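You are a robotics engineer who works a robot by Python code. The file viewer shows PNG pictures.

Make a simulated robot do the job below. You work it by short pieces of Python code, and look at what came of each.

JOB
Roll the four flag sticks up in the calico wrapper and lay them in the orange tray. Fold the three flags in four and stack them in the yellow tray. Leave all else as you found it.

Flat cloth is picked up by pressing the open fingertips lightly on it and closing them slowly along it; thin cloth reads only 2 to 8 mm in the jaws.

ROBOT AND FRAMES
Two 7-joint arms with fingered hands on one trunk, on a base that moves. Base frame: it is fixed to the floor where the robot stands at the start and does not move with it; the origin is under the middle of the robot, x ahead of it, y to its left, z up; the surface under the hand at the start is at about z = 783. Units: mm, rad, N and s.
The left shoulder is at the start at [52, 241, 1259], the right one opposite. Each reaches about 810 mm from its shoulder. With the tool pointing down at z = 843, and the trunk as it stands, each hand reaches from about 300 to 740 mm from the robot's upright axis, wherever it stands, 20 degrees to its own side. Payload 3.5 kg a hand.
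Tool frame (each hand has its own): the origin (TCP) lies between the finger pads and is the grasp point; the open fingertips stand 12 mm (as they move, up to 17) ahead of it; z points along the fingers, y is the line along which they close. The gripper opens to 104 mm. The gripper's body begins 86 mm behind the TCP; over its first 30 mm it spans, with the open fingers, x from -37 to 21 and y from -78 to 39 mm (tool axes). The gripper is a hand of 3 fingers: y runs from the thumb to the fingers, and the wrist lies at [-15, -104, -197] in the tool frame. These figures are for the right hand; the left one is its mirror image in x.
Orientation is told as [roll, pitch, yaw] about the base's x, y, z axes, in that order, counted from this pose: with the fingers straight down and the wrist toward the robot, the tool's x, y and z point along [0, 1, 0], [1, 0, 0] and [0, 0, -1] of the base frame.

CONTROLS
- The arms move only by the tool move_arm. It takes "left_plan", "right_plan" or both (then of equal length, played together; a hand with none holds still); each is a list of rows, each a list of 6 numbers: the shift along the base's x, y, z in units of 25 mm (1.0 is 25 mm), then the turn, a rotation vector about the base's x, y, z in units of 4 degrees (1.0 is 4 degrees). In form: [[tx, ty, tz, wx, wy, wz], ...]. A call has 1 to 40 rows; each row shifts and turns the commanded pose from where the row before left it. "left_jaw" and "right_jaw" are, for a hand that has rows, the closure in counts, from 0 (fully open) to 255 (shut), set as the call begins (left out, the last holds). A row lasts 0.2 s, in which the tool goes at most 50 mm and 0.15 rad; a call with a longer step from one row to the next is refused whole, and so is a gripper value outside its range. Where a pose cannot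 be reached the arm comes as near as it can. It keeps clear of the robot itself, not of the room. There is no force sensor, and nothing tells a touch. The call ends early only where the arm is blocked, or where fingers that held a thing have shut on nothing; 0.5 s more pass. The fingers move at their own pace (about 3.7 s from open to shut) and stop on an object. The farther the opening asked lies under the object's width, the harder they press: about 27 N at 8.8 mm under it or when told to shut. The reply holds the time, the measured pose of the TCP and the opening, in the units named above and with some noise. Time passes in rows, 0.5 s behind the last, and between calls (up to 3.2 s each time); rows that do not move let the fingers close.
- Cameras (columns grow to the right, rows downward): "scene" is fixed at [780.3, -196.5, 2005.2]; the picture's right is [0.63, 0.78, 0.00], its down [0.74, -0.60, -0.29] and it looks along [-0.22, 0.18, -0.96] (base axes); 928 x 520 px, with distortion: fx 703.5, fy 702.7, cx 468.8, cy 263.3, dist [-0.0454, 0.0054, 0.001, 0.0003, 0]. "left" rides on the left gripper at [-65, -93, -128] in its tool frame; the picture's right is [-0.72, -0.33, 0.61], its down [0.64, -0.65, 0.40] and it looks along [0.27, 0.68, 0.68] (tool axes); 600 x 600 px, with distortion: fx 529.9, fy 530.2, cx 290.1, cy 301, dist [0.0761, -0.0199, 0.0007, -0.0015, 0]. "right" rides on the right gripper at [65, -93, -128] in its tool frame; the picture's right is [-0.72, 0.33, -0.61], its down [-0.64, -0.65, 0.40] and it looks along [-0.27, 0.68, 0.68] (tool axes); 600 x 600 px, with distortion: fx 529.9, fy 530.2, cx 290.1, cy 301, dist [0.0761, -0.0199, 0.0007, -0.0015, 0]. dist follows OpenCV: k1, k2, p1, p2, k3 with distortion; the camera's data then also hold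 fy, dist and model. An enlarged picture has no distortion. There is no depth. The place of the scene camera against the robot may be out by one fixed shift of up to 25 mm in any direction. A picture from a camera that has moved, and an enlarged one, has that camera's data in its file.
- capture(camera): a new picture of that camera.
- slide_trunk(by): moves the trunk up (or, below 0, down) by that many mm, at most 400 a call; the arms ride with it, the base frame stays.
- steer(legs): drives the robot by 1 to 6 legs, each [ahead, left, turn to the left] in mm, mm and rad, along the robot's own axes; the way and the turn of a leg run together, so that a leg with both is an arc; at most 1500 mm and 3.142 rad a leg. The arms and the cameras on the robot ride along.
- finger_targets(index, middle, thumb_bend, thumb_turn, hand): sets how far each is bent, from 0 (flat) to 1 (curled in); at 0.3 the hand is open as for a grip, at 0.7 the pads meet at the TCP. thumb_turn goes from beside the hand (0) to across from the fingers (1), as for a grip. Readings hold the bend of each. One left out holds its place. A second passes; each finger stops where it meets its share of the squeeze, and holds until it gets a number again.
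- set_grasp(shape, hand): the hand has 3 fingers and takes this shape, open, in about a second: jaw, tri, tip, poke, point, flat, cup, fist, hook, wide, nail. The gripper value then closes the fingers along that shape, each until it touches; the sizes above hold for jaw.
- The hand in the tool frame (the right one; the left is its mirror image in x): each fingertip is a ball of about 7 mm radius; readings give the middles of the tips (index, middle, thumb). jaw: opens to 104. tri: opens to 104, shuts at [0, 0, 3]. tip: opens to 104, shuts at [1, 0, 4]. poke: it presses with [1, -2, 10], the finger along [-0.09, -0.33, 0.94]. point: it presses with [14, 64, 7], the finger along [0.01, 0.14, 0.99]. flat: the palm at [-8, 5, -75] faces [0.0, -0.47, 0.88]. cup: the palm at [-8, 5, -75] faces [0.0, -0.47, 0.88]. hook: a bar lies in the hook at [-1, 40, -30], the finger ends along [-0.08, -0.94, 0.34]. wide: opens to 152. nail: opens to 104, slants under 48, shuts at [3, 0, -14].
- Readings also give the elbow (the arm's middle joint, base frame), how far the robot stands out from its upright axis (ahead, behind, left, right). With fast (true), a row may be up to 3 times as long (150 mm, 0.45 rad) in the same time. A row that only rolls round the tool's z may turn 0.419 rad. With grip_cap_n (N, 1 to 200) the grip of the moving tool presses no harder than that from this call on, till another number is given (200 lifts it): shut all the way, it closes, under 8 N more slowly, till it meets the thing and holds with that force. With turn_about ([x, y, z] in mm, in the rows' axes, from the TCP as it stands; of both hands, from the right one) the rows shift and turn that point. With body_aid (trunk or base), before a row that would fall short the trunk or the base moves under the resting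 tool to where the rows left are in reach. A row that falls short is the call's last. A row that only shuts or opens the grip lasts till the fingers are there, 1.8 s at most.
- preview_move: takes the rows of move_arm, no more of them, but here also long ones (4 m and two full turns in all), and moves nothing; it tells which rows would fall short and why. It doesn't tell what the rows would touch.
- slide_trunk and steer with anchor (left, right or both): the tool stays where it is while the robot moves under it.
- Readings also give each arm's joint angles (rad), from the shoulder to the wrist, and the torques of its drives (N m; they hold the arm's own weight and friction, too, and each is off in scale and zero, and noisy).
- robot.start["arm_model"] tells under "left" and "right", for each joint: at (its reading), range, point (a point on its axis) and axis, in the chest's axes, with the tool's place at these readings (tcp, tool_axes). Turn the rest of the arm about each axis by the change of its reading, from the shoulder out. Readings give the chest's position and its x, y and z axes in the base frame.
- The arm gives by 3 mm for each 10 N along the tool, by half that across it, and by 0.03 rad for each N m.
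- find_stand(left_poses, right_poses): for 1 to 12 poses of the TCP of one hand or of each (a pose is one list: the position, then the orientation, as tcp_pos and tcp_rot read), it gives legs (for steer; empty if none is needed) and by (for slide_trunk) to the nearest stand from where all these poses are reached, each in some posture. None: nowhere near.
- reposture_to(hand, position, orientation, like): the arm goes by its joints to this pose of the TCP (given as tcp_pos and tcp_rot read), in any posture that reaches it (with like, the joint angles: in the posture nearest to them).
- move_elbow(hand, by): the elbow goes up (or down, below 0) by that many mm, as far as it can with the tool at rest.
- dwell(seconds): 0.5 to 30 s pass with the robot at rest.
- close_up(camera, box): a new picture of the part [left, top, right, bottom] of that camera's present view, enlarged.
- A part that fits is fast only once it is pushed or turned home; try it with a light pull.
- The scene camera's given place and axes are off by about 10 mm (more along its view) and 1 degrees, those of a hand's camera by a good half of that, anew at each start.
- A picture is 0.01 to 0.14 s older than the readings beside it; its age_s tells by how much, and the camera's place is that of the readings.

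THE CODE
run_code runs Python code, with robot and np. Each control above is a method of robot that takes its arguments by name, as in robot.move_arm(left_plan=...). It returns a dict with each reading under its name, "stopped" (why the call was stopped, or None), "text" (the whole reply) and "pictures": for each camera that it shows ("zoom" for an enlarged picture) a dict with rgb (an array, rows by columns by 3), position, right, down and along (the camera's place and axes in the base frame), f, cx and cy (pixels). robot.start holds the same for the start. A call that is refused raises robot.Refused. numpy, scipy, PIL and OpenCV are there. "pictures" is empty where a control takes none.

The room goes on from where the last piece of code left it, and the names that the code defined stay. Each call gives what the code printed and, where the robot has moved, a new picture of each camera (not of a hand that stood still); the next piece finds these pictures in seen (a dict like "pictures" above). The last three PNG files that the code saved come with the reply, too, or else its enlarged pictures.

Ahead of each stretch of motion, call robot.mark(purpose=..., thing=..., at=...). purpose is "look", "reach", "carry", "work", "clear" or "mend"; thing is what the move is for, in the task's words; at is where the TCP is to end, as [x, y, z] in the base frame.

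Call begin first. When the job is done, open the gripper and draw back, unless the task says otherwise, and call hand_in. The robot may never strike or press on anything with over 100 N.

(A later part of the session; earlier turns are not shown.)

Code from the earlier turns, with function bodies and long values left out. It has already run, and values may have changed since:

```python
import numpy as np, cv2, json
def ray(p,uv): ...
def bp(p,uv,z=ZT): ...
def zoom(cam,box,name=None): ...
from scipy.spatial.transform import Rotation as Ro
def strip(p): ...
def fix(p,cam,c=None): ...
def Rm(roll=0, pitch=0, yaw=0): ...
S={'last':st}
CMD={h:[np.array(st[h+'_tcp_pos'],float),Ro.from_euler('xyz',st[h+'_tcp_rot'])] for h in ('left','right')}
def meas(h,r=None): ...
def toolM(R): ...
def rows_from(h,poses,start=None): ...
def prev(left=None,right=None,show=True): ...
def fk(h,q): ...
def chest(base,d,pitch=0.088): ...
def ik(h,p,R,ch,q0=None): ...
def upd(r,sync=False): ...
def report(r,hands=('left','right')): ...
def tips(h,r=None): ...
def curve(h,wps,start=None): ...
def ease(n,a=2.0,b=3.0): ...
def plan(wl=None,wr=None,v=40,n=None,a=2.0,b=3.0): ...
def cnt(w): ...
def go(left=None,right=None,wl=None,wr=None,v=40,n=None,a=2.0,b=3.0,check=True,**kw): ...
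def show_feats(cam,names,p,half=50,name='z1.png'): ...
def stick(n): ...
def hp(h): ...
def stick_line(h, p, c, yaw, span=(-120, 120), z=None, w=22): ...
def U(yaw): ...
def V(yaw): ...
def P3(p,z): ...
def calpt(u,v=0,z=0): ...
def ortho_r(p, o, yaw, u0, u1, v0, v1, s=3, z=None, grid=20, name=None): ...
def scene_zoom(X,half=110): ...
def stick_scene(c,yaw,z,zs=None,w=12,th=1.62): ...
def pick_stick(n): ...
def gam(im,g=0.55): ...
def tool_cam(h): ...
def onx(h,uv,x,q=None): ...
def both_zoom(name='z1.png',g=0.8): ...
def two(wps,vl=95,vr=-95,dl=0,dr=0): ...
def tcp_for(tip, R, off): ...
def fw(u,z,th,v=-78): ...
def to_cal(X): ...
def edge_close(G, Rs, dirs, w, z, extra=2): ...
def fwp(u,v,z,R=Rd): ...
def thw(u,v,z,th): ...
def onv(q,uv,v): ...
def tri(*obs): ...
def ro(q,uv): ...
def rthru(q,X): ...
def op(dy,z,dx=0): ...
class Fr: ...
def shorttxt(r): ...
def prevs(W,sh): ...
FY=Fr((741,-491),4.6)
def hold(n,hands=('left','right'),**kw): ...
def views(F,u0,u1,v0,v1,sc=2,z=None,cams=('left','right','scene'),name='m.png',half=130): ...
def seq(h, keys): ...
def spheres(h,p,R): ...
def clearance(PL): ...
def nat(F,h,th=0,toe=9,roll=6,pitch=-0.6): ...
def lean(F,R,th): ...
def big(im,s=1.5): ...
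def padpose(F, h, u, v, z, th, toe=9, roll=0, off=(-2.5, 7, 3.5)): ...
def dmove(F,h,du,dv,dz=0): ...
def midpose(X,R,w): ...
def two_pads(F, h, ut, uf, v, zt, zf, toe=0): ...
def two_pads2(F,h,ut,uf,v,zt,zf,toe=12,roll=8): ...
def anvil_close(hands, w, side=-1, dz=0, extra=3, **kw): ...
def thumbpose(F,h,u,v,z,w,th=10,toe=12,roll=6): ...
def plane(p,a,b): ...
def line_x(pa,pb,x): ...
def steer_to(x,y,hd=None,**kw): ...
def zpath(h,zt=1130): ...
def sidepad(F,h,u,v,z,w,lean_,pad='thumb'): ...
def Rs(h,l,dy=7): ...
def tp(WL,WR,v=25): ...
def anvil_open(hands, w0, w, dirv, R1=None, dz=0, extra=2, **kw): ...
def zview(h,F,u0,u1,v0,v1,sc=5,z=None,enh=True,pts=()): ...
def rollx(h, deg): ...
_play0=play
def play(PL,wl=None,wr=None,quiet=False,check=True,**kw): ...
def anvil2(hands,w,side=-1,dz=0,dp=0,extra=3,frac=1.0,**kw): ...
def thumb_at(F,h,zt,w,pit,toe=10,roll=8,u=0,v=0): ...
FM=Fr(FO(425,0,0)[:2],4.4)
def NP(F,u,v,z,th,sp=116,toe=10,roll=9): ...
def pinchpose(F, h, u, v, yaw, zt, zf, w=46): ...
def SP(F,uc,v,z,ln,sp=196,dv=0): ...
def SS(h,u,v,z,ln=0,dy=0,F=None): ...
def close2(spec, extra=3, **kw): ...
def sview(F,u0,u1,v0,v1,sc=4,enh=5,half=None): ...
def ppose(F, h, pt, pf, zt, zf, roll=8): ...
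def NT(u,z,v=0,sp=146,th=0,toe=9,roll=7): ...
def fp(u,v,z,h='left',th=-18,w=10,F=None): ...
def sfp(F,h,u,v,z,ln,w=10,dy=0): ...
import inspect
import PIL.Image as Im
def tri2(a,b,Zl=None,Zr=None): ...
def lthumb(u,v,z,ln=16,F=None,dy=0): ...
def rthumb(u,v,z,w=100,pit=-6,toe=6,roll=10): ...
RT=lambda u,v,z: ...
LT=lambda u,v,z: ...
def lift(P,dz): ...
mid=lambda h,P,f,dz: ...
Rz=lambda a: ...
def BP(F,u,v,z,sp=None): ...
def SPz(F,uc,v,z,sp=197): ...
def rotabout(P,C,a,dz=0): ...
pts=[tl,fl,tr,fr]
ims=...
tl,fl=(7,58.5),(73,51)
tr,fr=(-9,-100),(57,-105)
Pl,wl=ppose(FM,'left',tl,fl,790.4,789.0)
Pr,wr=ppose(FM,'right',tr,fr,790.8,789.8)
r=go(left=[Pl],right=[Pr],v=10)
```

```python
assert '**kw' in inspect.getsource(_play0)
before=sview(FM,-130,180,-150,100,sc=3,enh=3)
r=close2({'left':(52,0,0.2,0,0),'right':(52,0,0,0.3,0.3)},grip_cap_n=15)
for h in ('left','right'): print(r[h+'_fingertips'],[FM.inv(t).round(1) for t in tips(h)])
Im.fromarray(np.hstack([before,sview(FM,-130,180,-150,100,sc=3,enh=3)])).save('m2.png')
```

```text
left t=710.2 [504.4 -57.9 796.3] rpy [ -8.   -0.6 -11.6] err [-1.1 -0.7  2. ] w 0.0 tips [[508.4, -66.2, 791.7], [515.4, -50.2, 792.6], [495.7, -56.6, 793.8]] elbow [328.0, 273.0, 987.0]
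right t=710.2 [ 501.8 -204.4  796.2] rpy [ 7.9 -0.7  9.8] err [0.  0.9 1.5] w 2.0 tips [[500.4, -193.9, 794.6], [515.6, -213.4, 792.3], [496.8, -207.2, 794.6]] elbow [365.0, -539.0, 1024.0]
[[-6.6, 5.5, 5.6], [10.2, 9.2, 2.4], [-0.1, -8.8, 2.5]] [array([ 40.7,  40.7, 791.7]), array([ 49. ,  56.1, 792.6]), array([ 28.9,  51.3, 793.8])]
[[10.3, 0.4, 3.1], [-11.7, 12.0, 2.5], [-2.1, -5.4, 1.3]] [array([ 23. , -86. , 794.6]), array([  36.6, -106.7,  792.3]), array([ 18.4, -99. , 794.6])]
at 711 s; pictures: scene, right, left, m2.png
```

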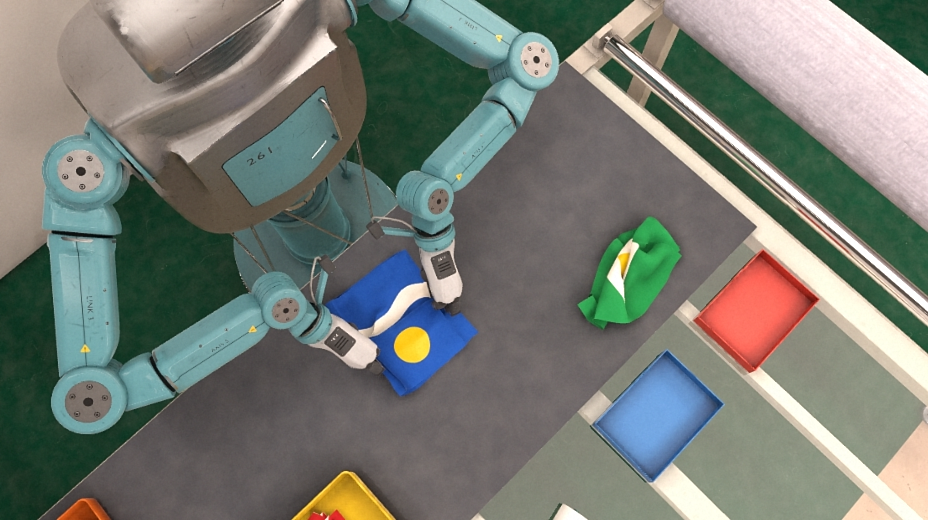

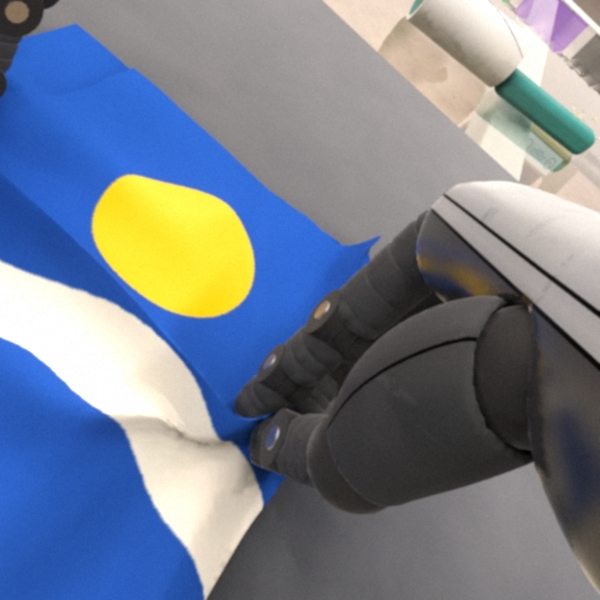

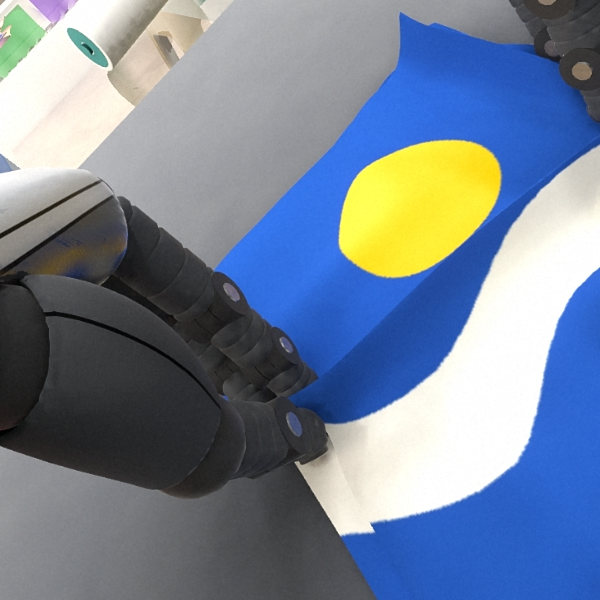

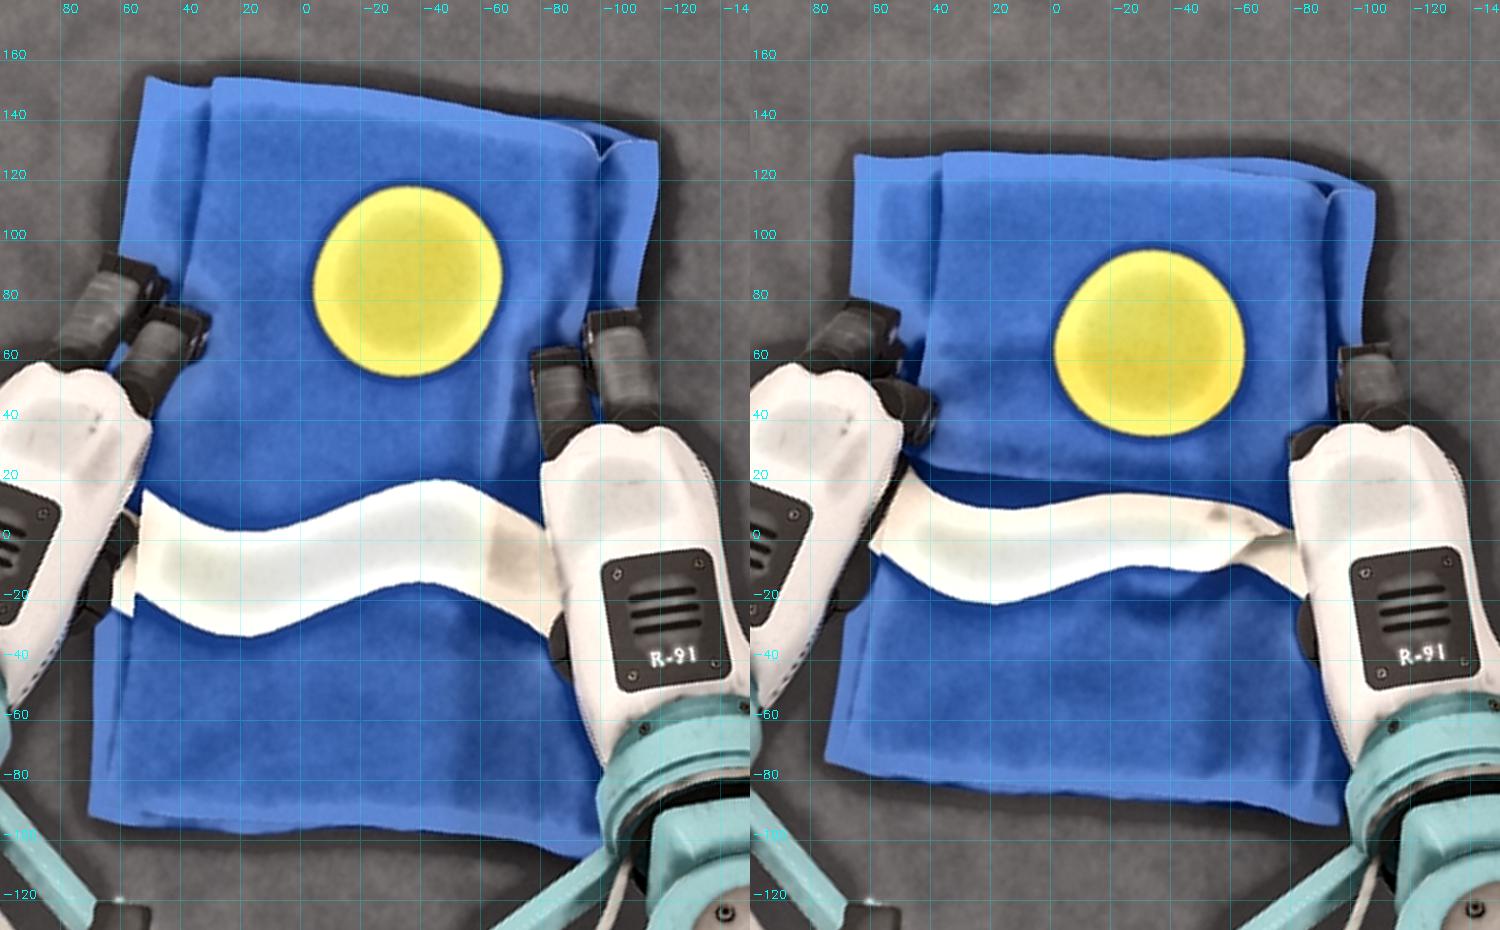

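```python
robot.mark(purpose='work',thing='blue flag: second fold',at=[float(x) for x in FM(30,-95,945)])
cl,cr=tuple(CMD['left']),tuple(CMD['right'])
r=go(left=[lift(cl,48)],right=[lift(cr,48)],v=13)
for h in ('left','right'): print(r[h+'_fingertips'],[FM.inv(t).round(1) for t in tips(h)])
Im.fromarray(sview(FM,-130,180,-150,100,sc=3,enh=3)).save('m2.png')
```

```text
left t=712.7 [504.  -57.8 842.9] rpy [ -8.1  -0.6 -11.7] err [-1.5 -0.6  0.6] w 0.0 tips [[508.8, -65.4, 839.0], [515.2, -50.4, 840.2], [495.5, -57.1, 839.9]] elbow [338.9, 275.0, 1005.0]
right t=712.7 [ 502.2 -204.8  843.4] rpy [ 7.9 -0.6  9.7] err [0.4 0.5 0.7] w 0.0 tips [[500.8, -194.3, 841.8], [516.7, -212.6, 839.4], [499.3, -208.4, 840.5]] elbow [372.0, -542.0, 1044.0]
[[-5.9, 6.2, 4.8], [9.8, 9.4, 1.4], [-0.6, -8.5, 3.0]] [array([ 41.2,  41.4, 839. ]), array([ 48.7,  55.9, 840.2]), array([ 28.6,  50.8, 839.9])]
[[10.3, 0.4, 3.1], [-10.6, 12.9, 2.7], [-3.4, -3.5, 2.4]] [array([ 23.4, -86.4, 841.8]), array([  37.8, -105.9,  839.4]), array([  20.8, -100.4,  840.5])]
at 713 s; pictures: scene, right, left, m2.png
```

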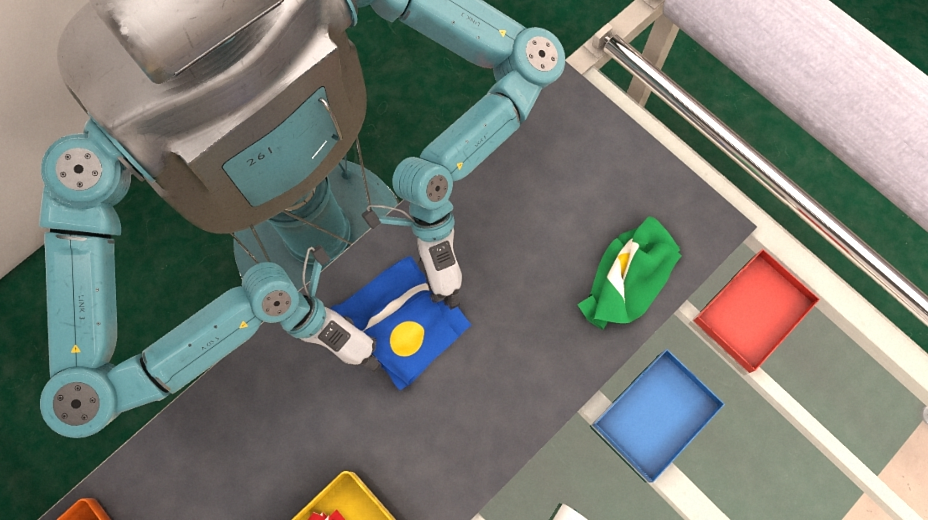

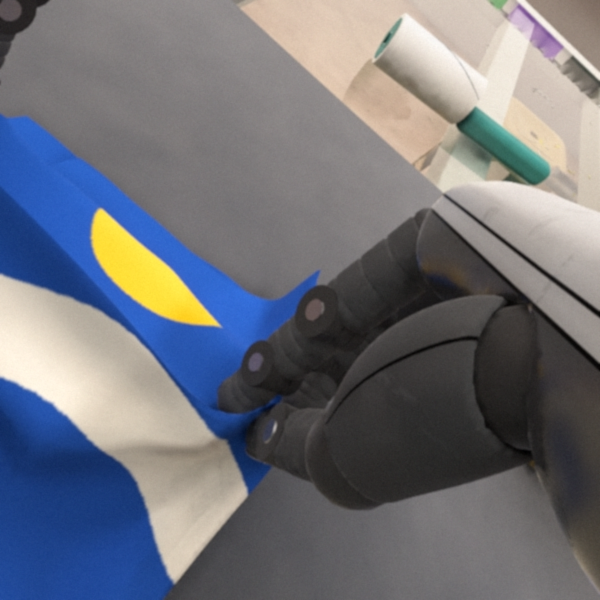

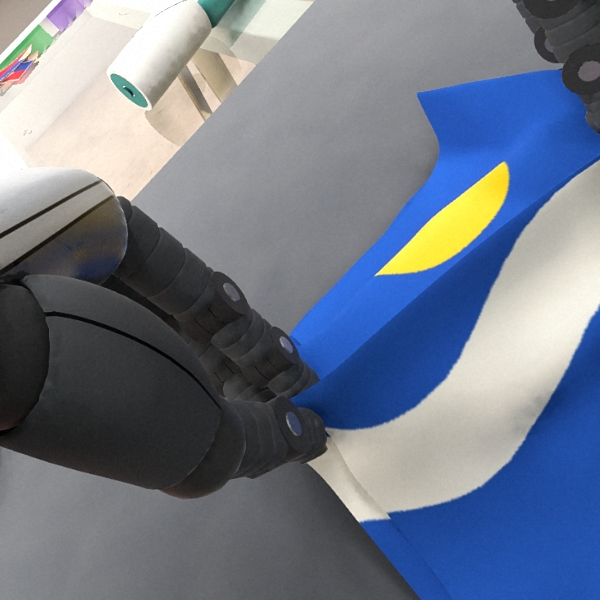

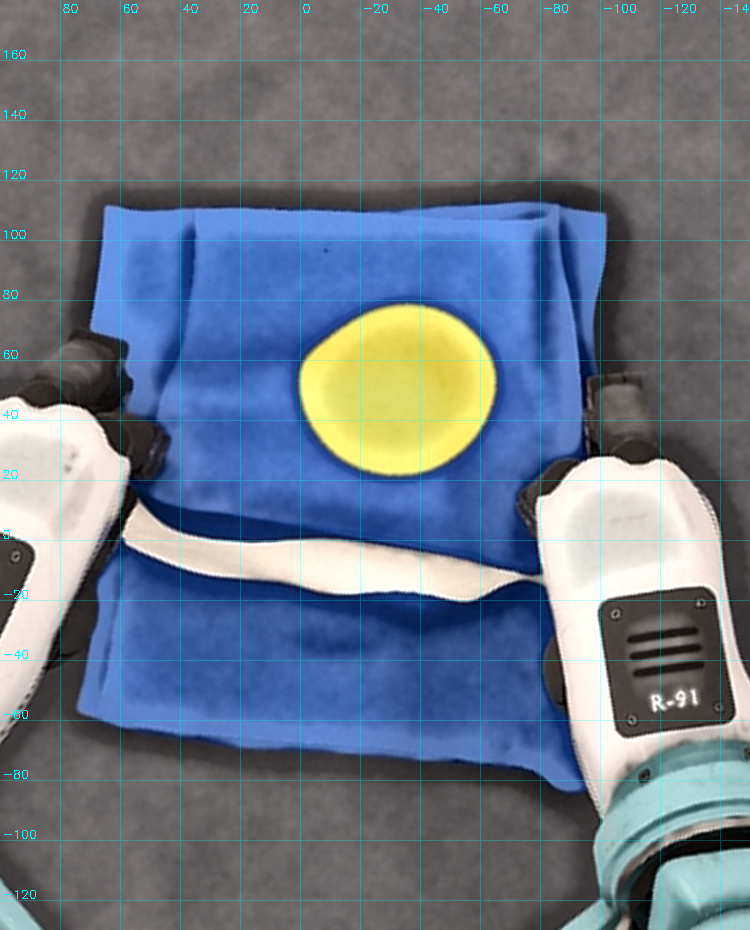

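```python
def mkpair():
    gl=tips('left')[[0,2]].mean(0)*0.5+tips('left')[[1,2]].mean(0)*0.5; gr=tips('right')[[0,2]].mean(0)*0.5+tips('right')[[1,2]].mean(0)*0.5
    m=(gl+gr)/2; d=gl-gr; yaw=np.degrees(np.arctan2(d[1],d[0]))-90
    z0=(CMD['left'][0][2]+CMD['right'][0][2])/2; m[2]=z0
    rel={h:(Rz(-yaw).apply(meas(h,S['last'])[0]*[1,1,0]+CMD[h][0]*[0,0,1]-m),Rz(-yaw)*CMD[h][1]) for h in CMD}
    print('yaw',round(yaw,1),'spacing',round(np.linalg.norm(d[:2]),1))
    def PT(F,u,v,z,th=0,dy=0):
        Q=Rz(F.y+dy)*Ro.from_rotvec([0,-np.radians(th),0])
        return tuple((F(u,v,z)+Q.apply(rel[h][0]),Q*rel[h][1]) for h in ('left','right'))
    return PT
PT=mkpair()
W=[PT(FM,32,-24,900,dy=-3),PT(FM,50,-15,945)]
PL,n,t,c=tp([w[0] for w in W],[w[1] for w in W],v=22); print(n,t,c)
r=play(PL)
robot.mark(purpose='carry',thing='blue flag',at=[float(x) for x in FY(48,-80,811)])
r=steer_to(75.5,-497,0.073)
print(FY.inv(CMD['left'][0]),FY.inv(CMD['right'][0]))
```

```text
yaw 0.1 spacing 148.4
8 OK 46
left t=714.9 [516.  -47.8 944.9] rpy [-7.9 -0.4 -7.6] err [-0.5 -0.5  0.1] w 0.0 tips [[521.3, -55.1, 941.0], [525.4, -39.2, 941.4], [507.5, -47.7, 942.0]] elbow [364.0, 271.0, 1056.0]
right t=714.9 [ 526.1 -193.7  945.8] rpy [ 8.1 -0.7 13.8] err [0.4 0.3 0.6] w 0.0 tips [[522.8, -182.9, 944.4], [541.1, -200.4, 941.8], [523.0, -198.0, 942.9]] elbow [393.0, -535.0, 1096.0]
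leg [   2.94 -375.24   -0.  ] -> [72.8, -491.5, 0.06] None
left t=717.5 [ 545.7 -419.3  944.7] rpy [-7.9 -0.4 -8.4] err [0. 0. 0.] w 0.0 tips [[550.9, -426.6, 940.8], [555.2, -410.8, 941.2], [537.2, -419.1, 941.8]] elbow [399.0, -98.0, 1056.0]
right t=717.5 [ 553.4 -565.2  945.8] rpy [ 8.1 -0.7 13. ] err [0. 0. 0.] w 0.0 tips [[550.3, -554.3, 944.4], [568.3, -572.1, 941.8], [550.2, -569.5, 942.9]] elbow [415.0, -904.0, 1096.0]
[-188.92065209   87.13189551  944.7       ] [-192.94647778  -58.91567458  945.8       ]
at 718 s; pictures: scene, right, left
```

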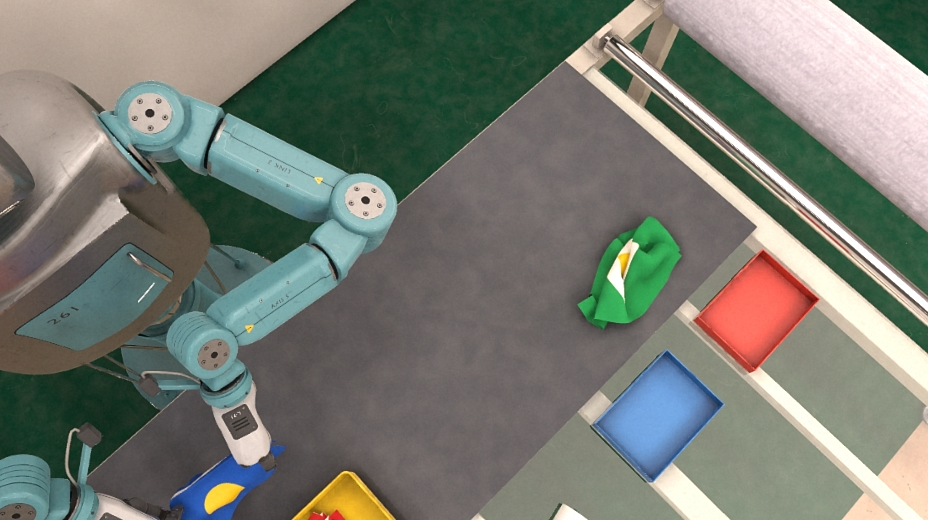

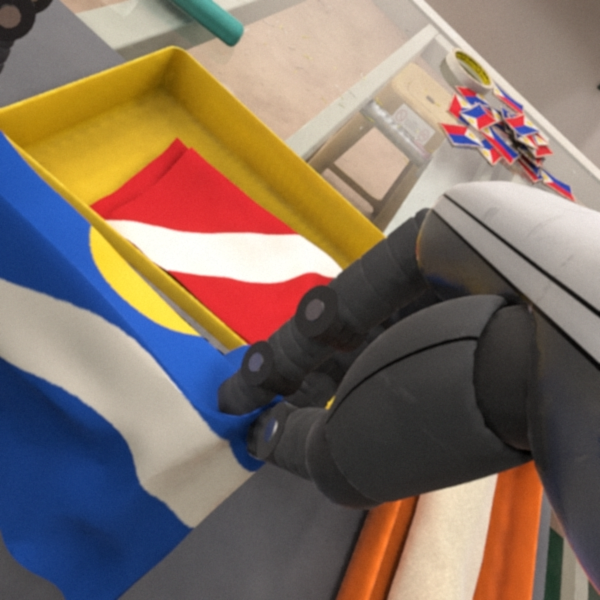

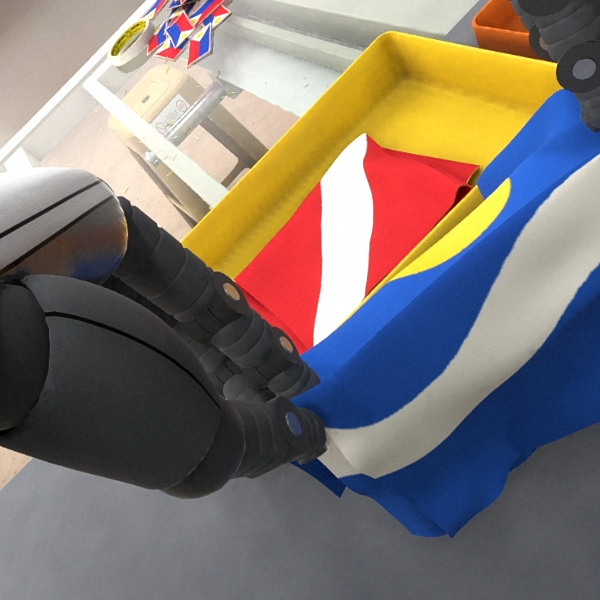

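```python
a=hp('left')['rgb']; b=hp('right')['rgb']
q=zoom('scene',[130,420,330,520])['rgb']
Im.fromarray(np.hstack([cv2.resize(gam(a,0.7) if False else a,(950,950),interpolation=cv2.INTER_CUBIC),cv2.resize(b,(950,950),interpolation=cv2.INTER_CUBIC)])).save('m2.png')
Im.fromarray(q).save('z.png')
```

```text
at 719 s; pictures: m2.png, z.png
```

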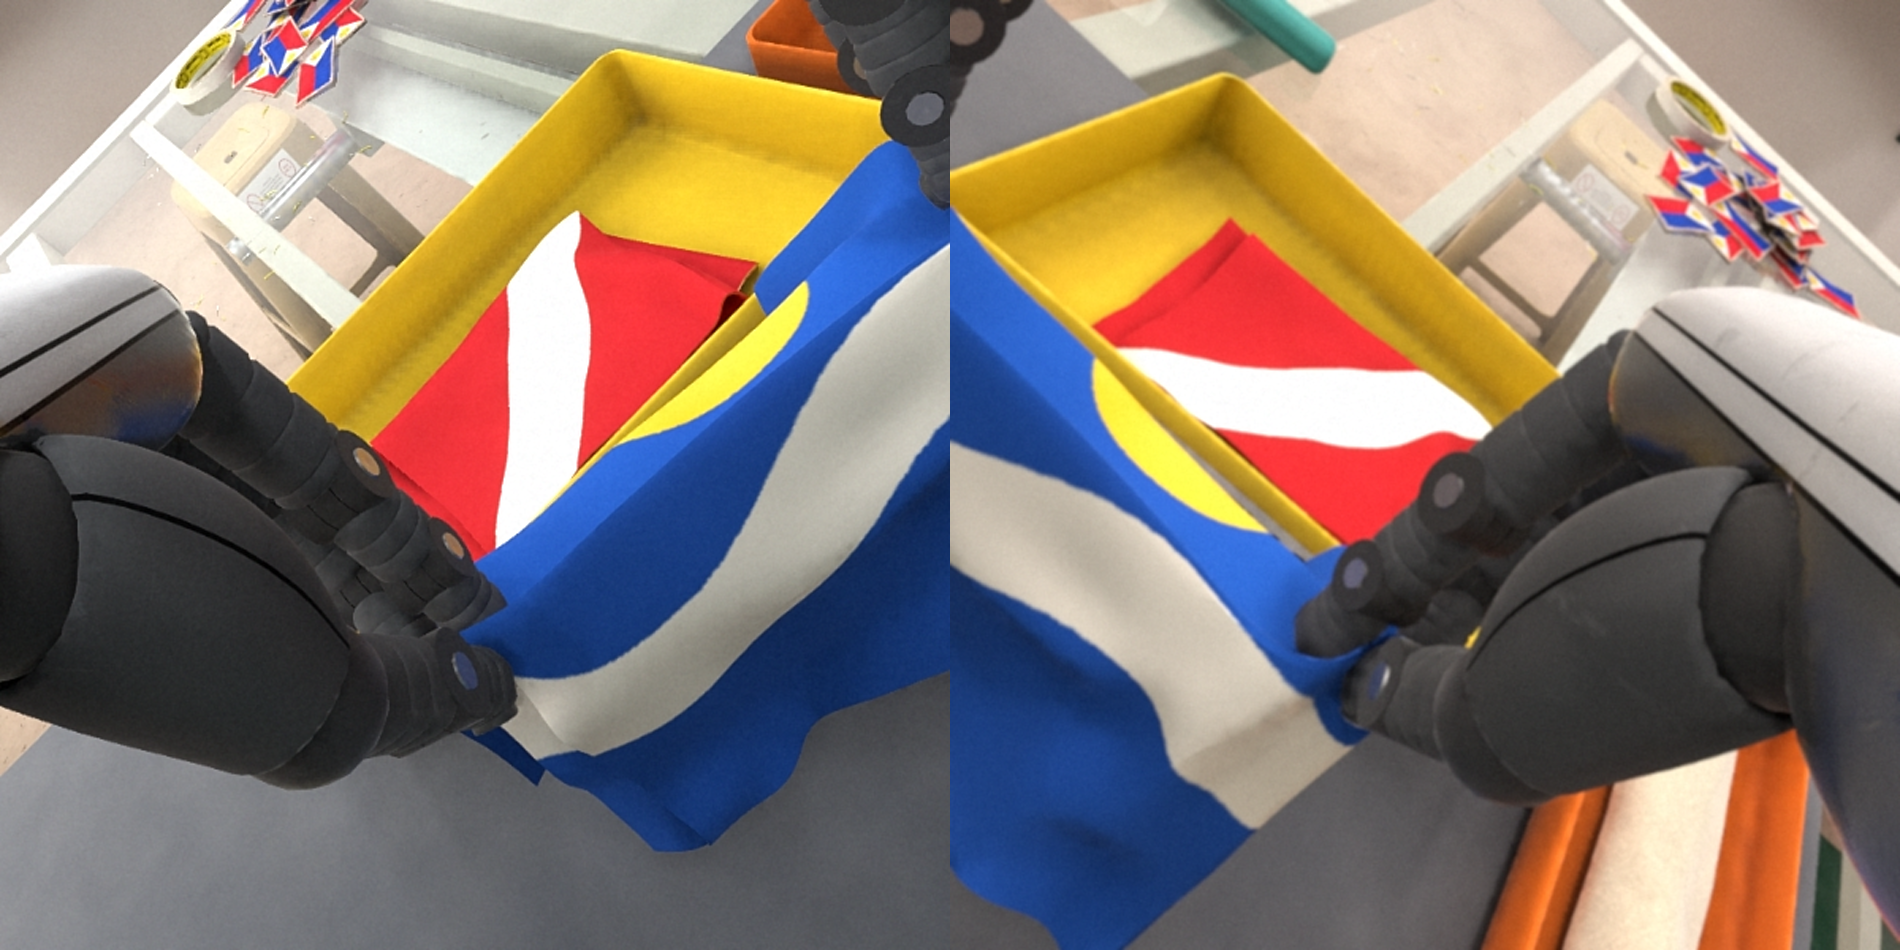

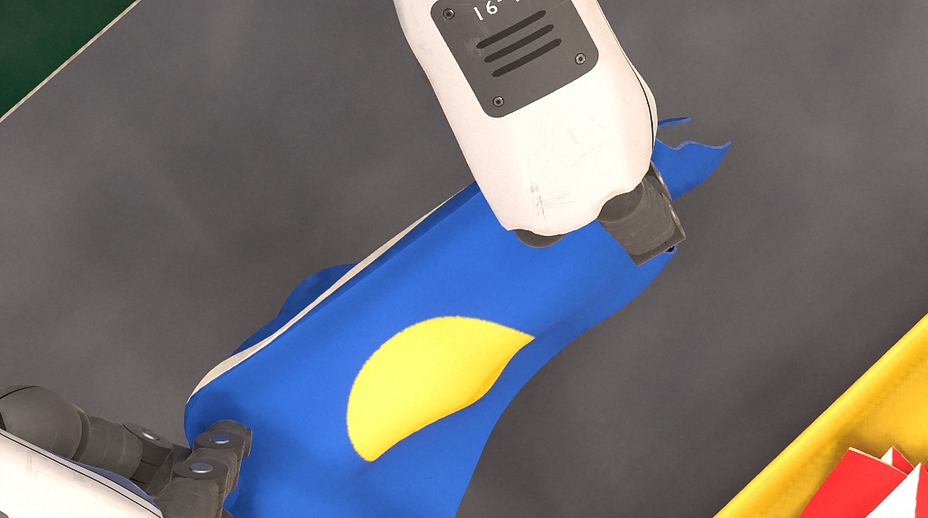

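```python
W=[PT(FY,-150,-3,932),PT(FY,-70,-7,917),PT(FY,-20,-7,891),PT(FY,18,-7,857),PT(FY,45,-7,826),PT(FY,47,-7,813)]
PL,n,t,c=tp([w[0] for w in W],[w[1] for w in W],v=18); print(n,t,c)
if t=='OK': r=play(PL)
for h in ('left','right'): print([FY.inv(t).round(1) for t in tips(h)])
Im.fromarray(np.hstack([zview('left',FY,-110,110,-140,140,sc=3.3,z=797),zview('right',FY,-110,110,-140,140,sc=3.3,z=797)])).save('m2.png')
```

```text
19 OK 46
left t=723.2 [ 782.8 -420.9  813.7] rpy [-8.1 -0.7 -7. ] err [ 0.1 -0.4  0.9] w 0.0 tips [[788.2, -428.1, 809.9], [792.1, -412.2, 810.2], [774.3, -420.9, 810.7]] elbow [432.0, -244.0, 1040.0]
right t=723.2 [ 792.7 -567.   813.6] rpy [ 8.1 -0.6 14. ] err [0.2 0.2 0.4] w 0.0 tips [[789.4, -556.2, 812.2], [807.7, -573.7, 809.6], [789.6, -571.3, 810.7]] elbow [460.0, -773.0, 1045.0]
[array([ 52.1,  58.9, 809.9]), array([ 57.2,  74.5, 810.2]), array([ 38.8,  67.2, 810.7])]
[array([ 43. , -68.8, 812.2]), array([ 59.9, -87.8, 809.6]), array([ 42. , -84. , 810.7])]
at 723 s; pictures: scene, right, left, m2.png
```

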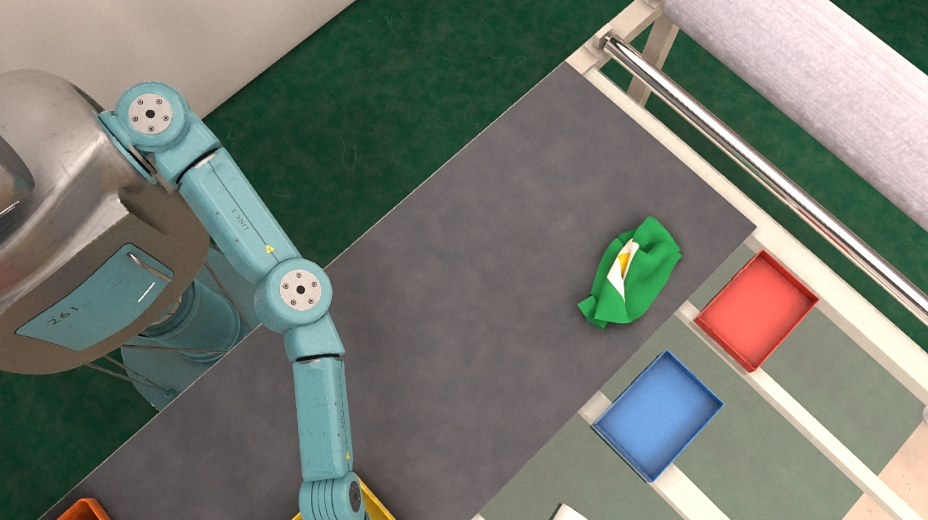

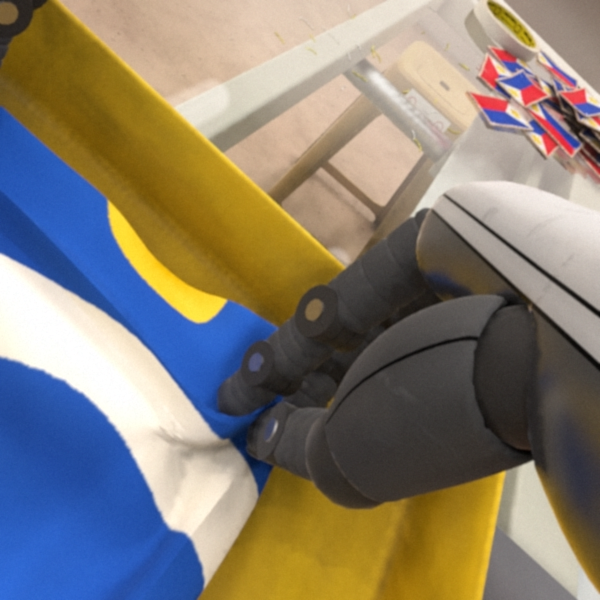

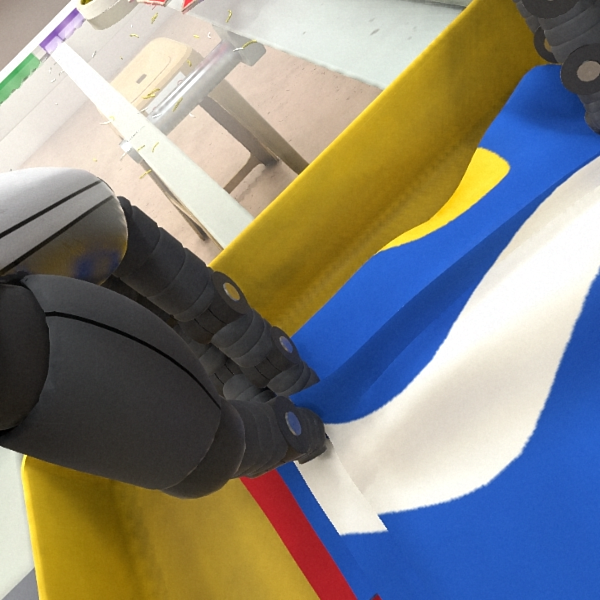

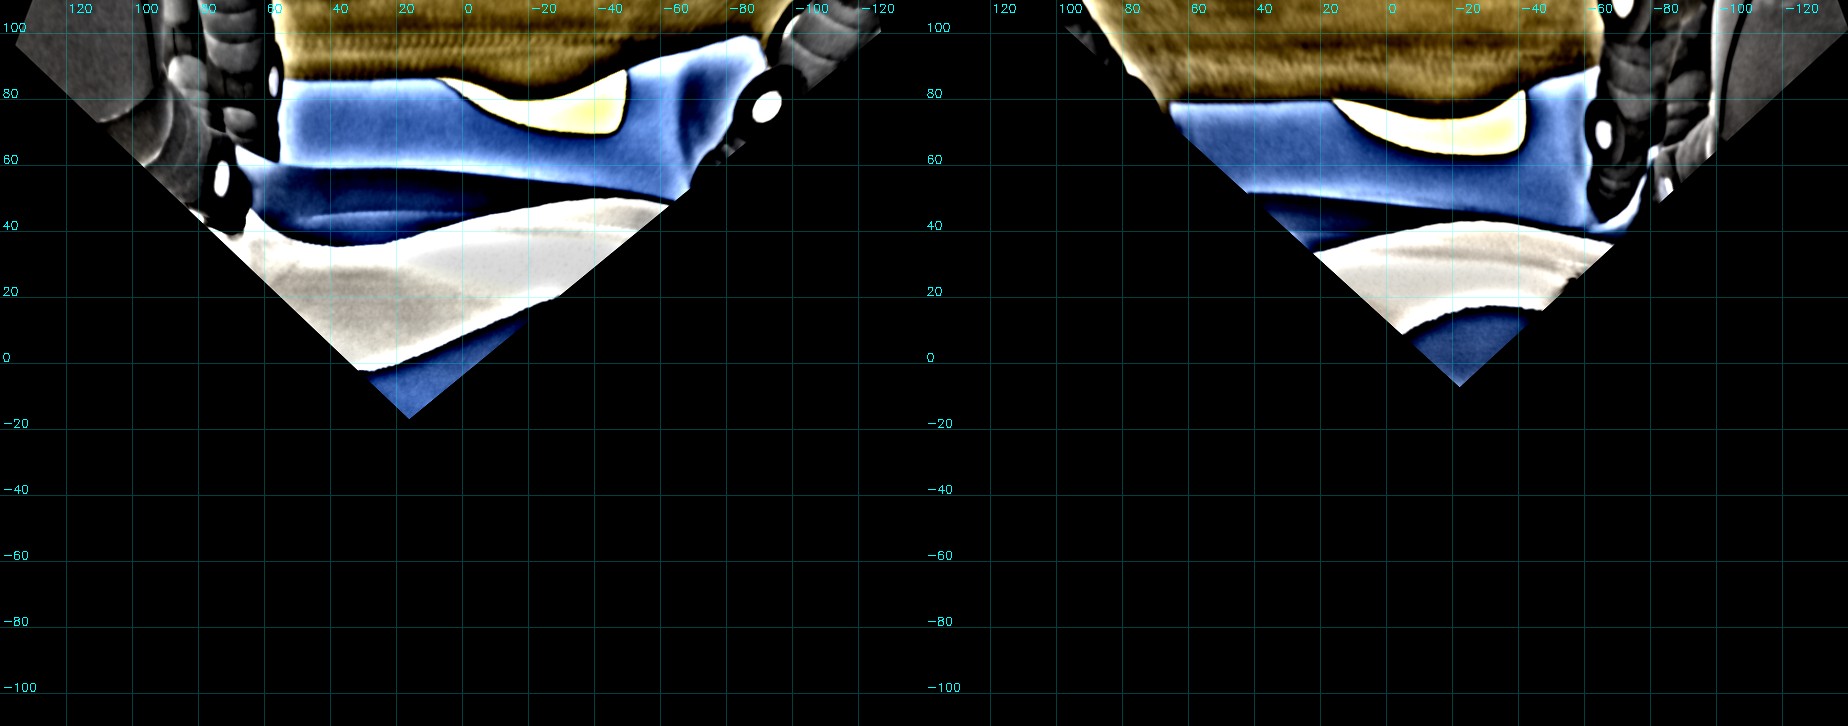

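```python
a=zoom('left',[230,400,430,600])['rgb']; b=zoom('right',[100,380,320,600])['rgb']
q=zoom('scene',[280,455,410,520])['rgb']
Im.fromarray(np.hstack([gam(a,0.6),gam(b,0.6)])).resize((1800,900),Im.LANCZOS).save('m2.png')
pL=fix(hp('left'),'left')
for uv in [(372,597),(355,597),(335,535),(385,530),(290,467)]:
    print(uv,[FY.inv(bp(pL,uv,z)[0] if np.ndim(bp(pL,uv,z))>1 else bp(pL,uv,z)).round(0) for z in (798,806)])
```

```text
(372, 597) [array([ -3.,  82., 798.]), array([ -5.,  80., 806.])]
(355, 597) [array([  0.,  86., 798.]), array([ -3.,  84., 806.])]
(335, 535) [array([ 16.,  82., 798.]), array([ 13.,  79., 806.])]
(385, 530) [array([  7.,  69., 798.]), array([  4.,  67., 806.])]
(290, 467) [array([ 43.,  82., 798.]), array([ 38.,  80., 806.])]
at 723 s; pictures: m2.png
```

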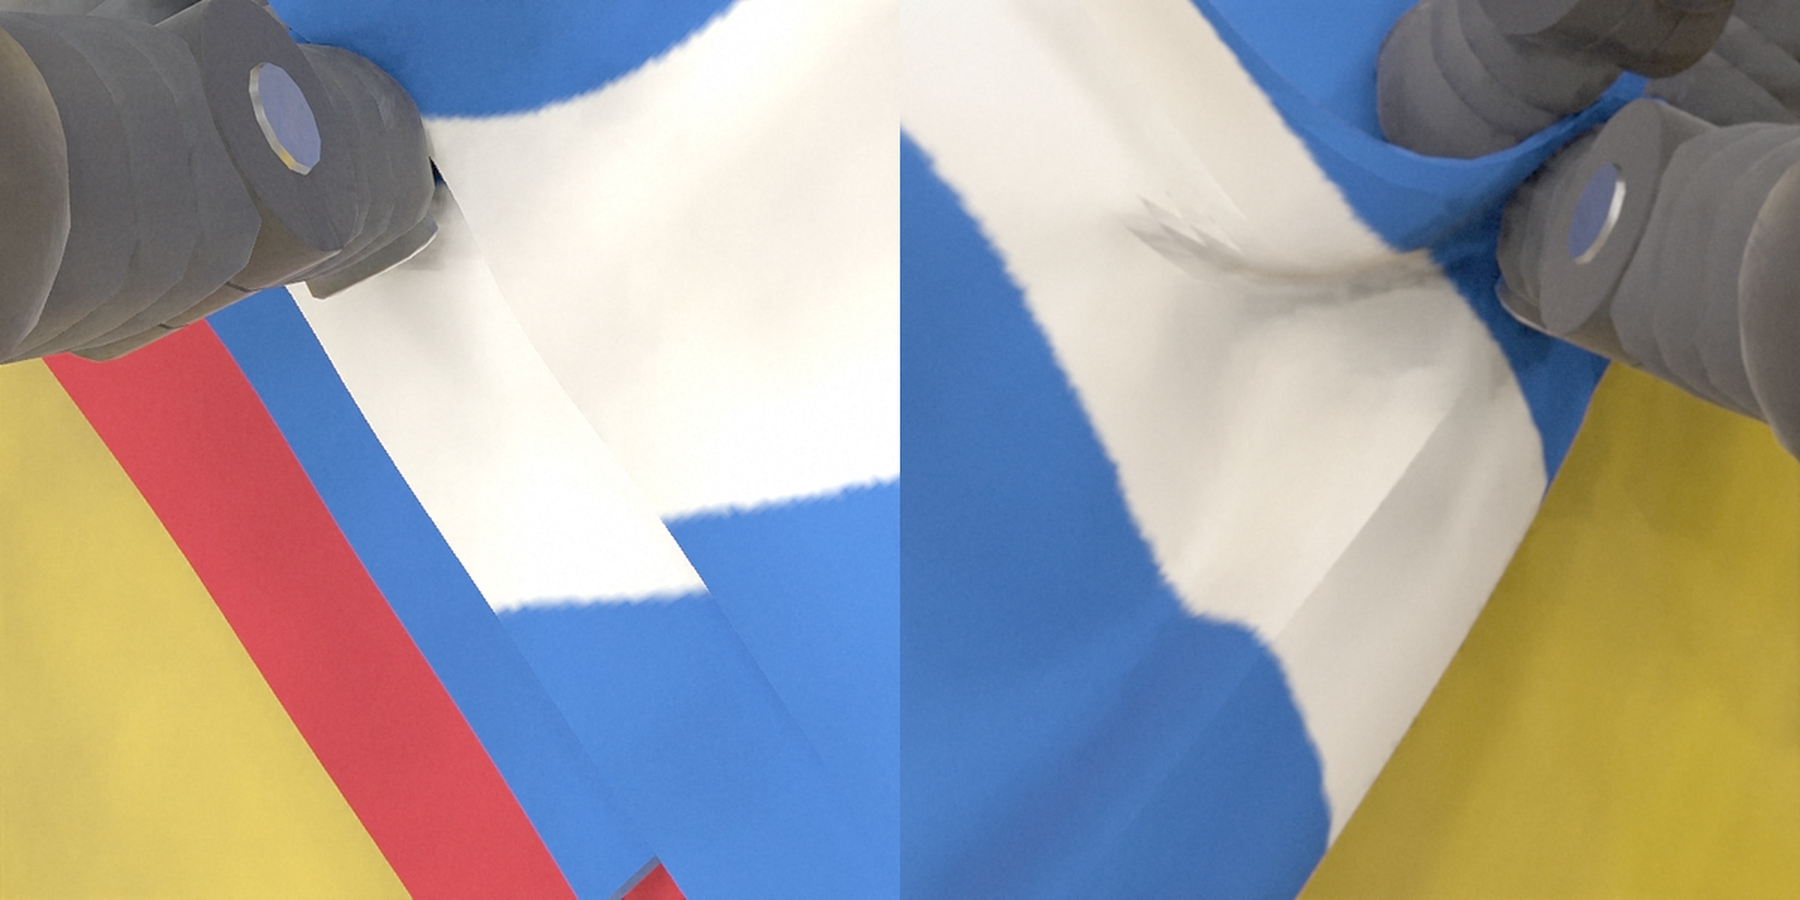

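```python
robot.mark(purpose='mend',thing='blue flag: lay it the other way',at=[float(x) for x in FY(-45,-80,813)])
W=[PT(FY,46,-7,870,3),PT(FY,56,-7,930,10),PT(FY,80,-7,930,16)]
PL,n,t,c=tp([w[0] for w in W],[w[1] for w in W],v=20); print(n,t,c)
if t=='OK': r=play(PL)
```

```text
11 OK 46
left t=725.9 [ 816.1 -417.5  929.6] rpy [ -4.7 -15.9  -7.6] err [ 0.4  0.4 -0.3] w 0.0 tips [[822.3, -424.7, 927.2], [826.0, -408.7, 928.9], [808.8, -415.5, 924.2]] elbow [439.0, -206.0, 1071.0]
right t=725.9 [ 825.3 -564.   930.1] rpy [  5.1 -16.4  14.5] err [-0.1  0.6  0.4] w 0.0 tips [[822.5, -553.1, 928.0], [840.9, -570.6, 930.3], [823.1, -568.3, 926.4]] elbow [462.0, -806.0, 1080.0]
at 726 s; pictures: scene, right, left
```

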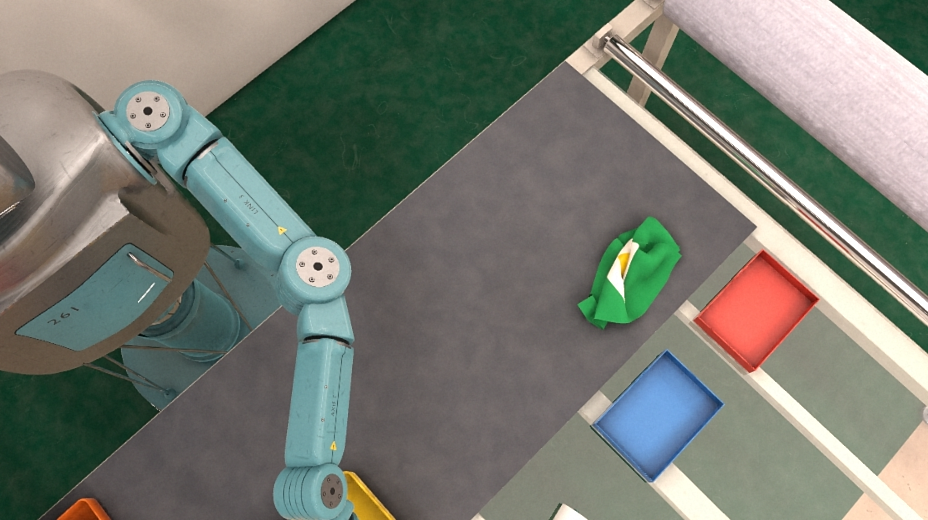

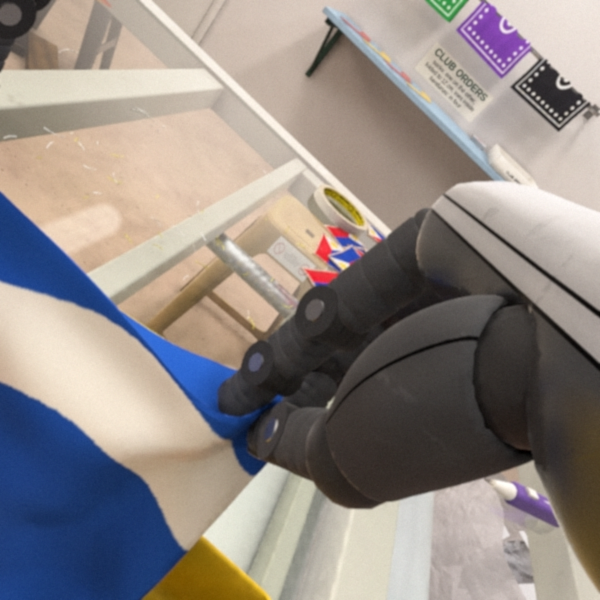

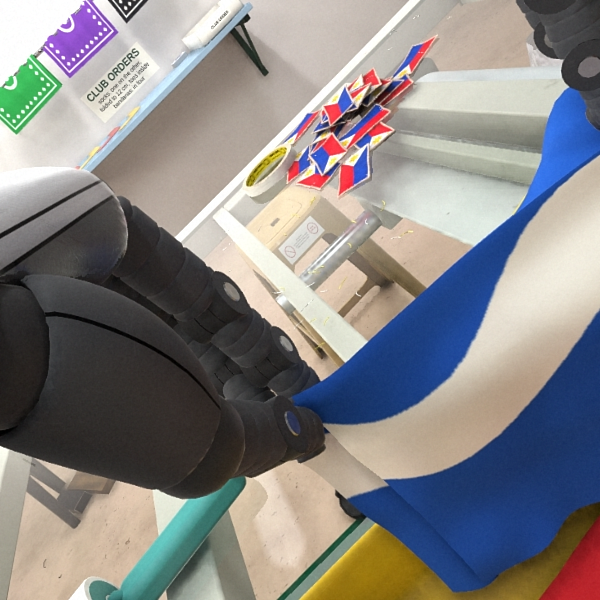

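```python
pL=fix(hp('left'),'left'); o=np.array(pL['position']); g=tips('left')[2]
for uv in [(482,590),(455,592),(540,553),(595,505)]:
    d=ray(pL,uv)[0]
    print(uv,[FY.inv(o+d*(z-o[2])/d[2]).round(0) for z in (830,820,810)])
print(FY.inv(g))
```

```text
(482, 590) [array([ 58.,  68., 830.]), array([ 64.,  70., 820.]), array([ 69.,  71., 810.])]
(455, 592) [array([ 64.,  77., 830.]), array([ 70.,  79., 820.]), array([ 76.,  80., 810.])]
(540, 553) [array([ 54.,  44., 830.]), array([ 59.,  44., 820.]), array([ 64.,  44., 810.])]
(595, 505) [array([ 53.,  18., 830.]), array([ 58.,  17., 820.]), array([ 63.,  16., 810.])]
[ 73.62904203  69.85739709 924.23491528]
at 727 s; pictures: none, as the robot has not moved
```

```python
W=[PT(FY,94,-7,922,20),PT(FY,84,-7,908,20),PT(FY,52,-7,900,17),PT(FY,15,-7,880,12),PT(FY,-22,-7,848,5),PT(FY,-46,-7,824,-2),PT(FY,-48,-7,813,-4)]
PL,n,t,c=tp([w[0] for w in W],[w[1] for w in W],v=17); print(n,t,c)
if t=='OK': r=play(PL)
for h in ('left','right'): print([FY.inv(t).round(1) for t in tips(h)])
Im.fromarray(np.hstack([zview('left',FY,-110,110,-140,140,sc=3.3,z=800),zview('right',FY,-110,110,-140,140,sc=3.3,z=800)])).save('m2.png')
```

```text
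16 OK 46
left t=730.3 [ 687.8 -428.5  812.4] rpy [-8.8  3.3 -7.3] err [-0.2 -0.4 -0.4] w 0.0 tips [[692.9, -435.8, 808.2], [696.8, -419.8, 808.2], [679.1, -426.6, 809.7]] elbow [412.0, -166.0, 1016.0]
right t=730.3 [ 697.9 -574.1  813.3] rpy [ 8.6  3.4 14.1] err [ 0.1  0.7 -0. ] w 0.0 tips [[694.5, -563.3, 812.0], [712.6, -580.8, 808.3], [695.7, -577.7, 811.9]] elbow [434.0, -848.0, 1042.0]
[array([-43.5,  58.9, 808.2]), array([-38.3,  74.5, 808.2]), array([-56.5,  69.2, 809.7])]
[array([-52.2, -68.3, 812. ]), array([-35.5, -87.2, 808.3]), array([-52.1, -82.8, 811.9])]
at 730 s; pictures: scene, right, left, m2.png
```

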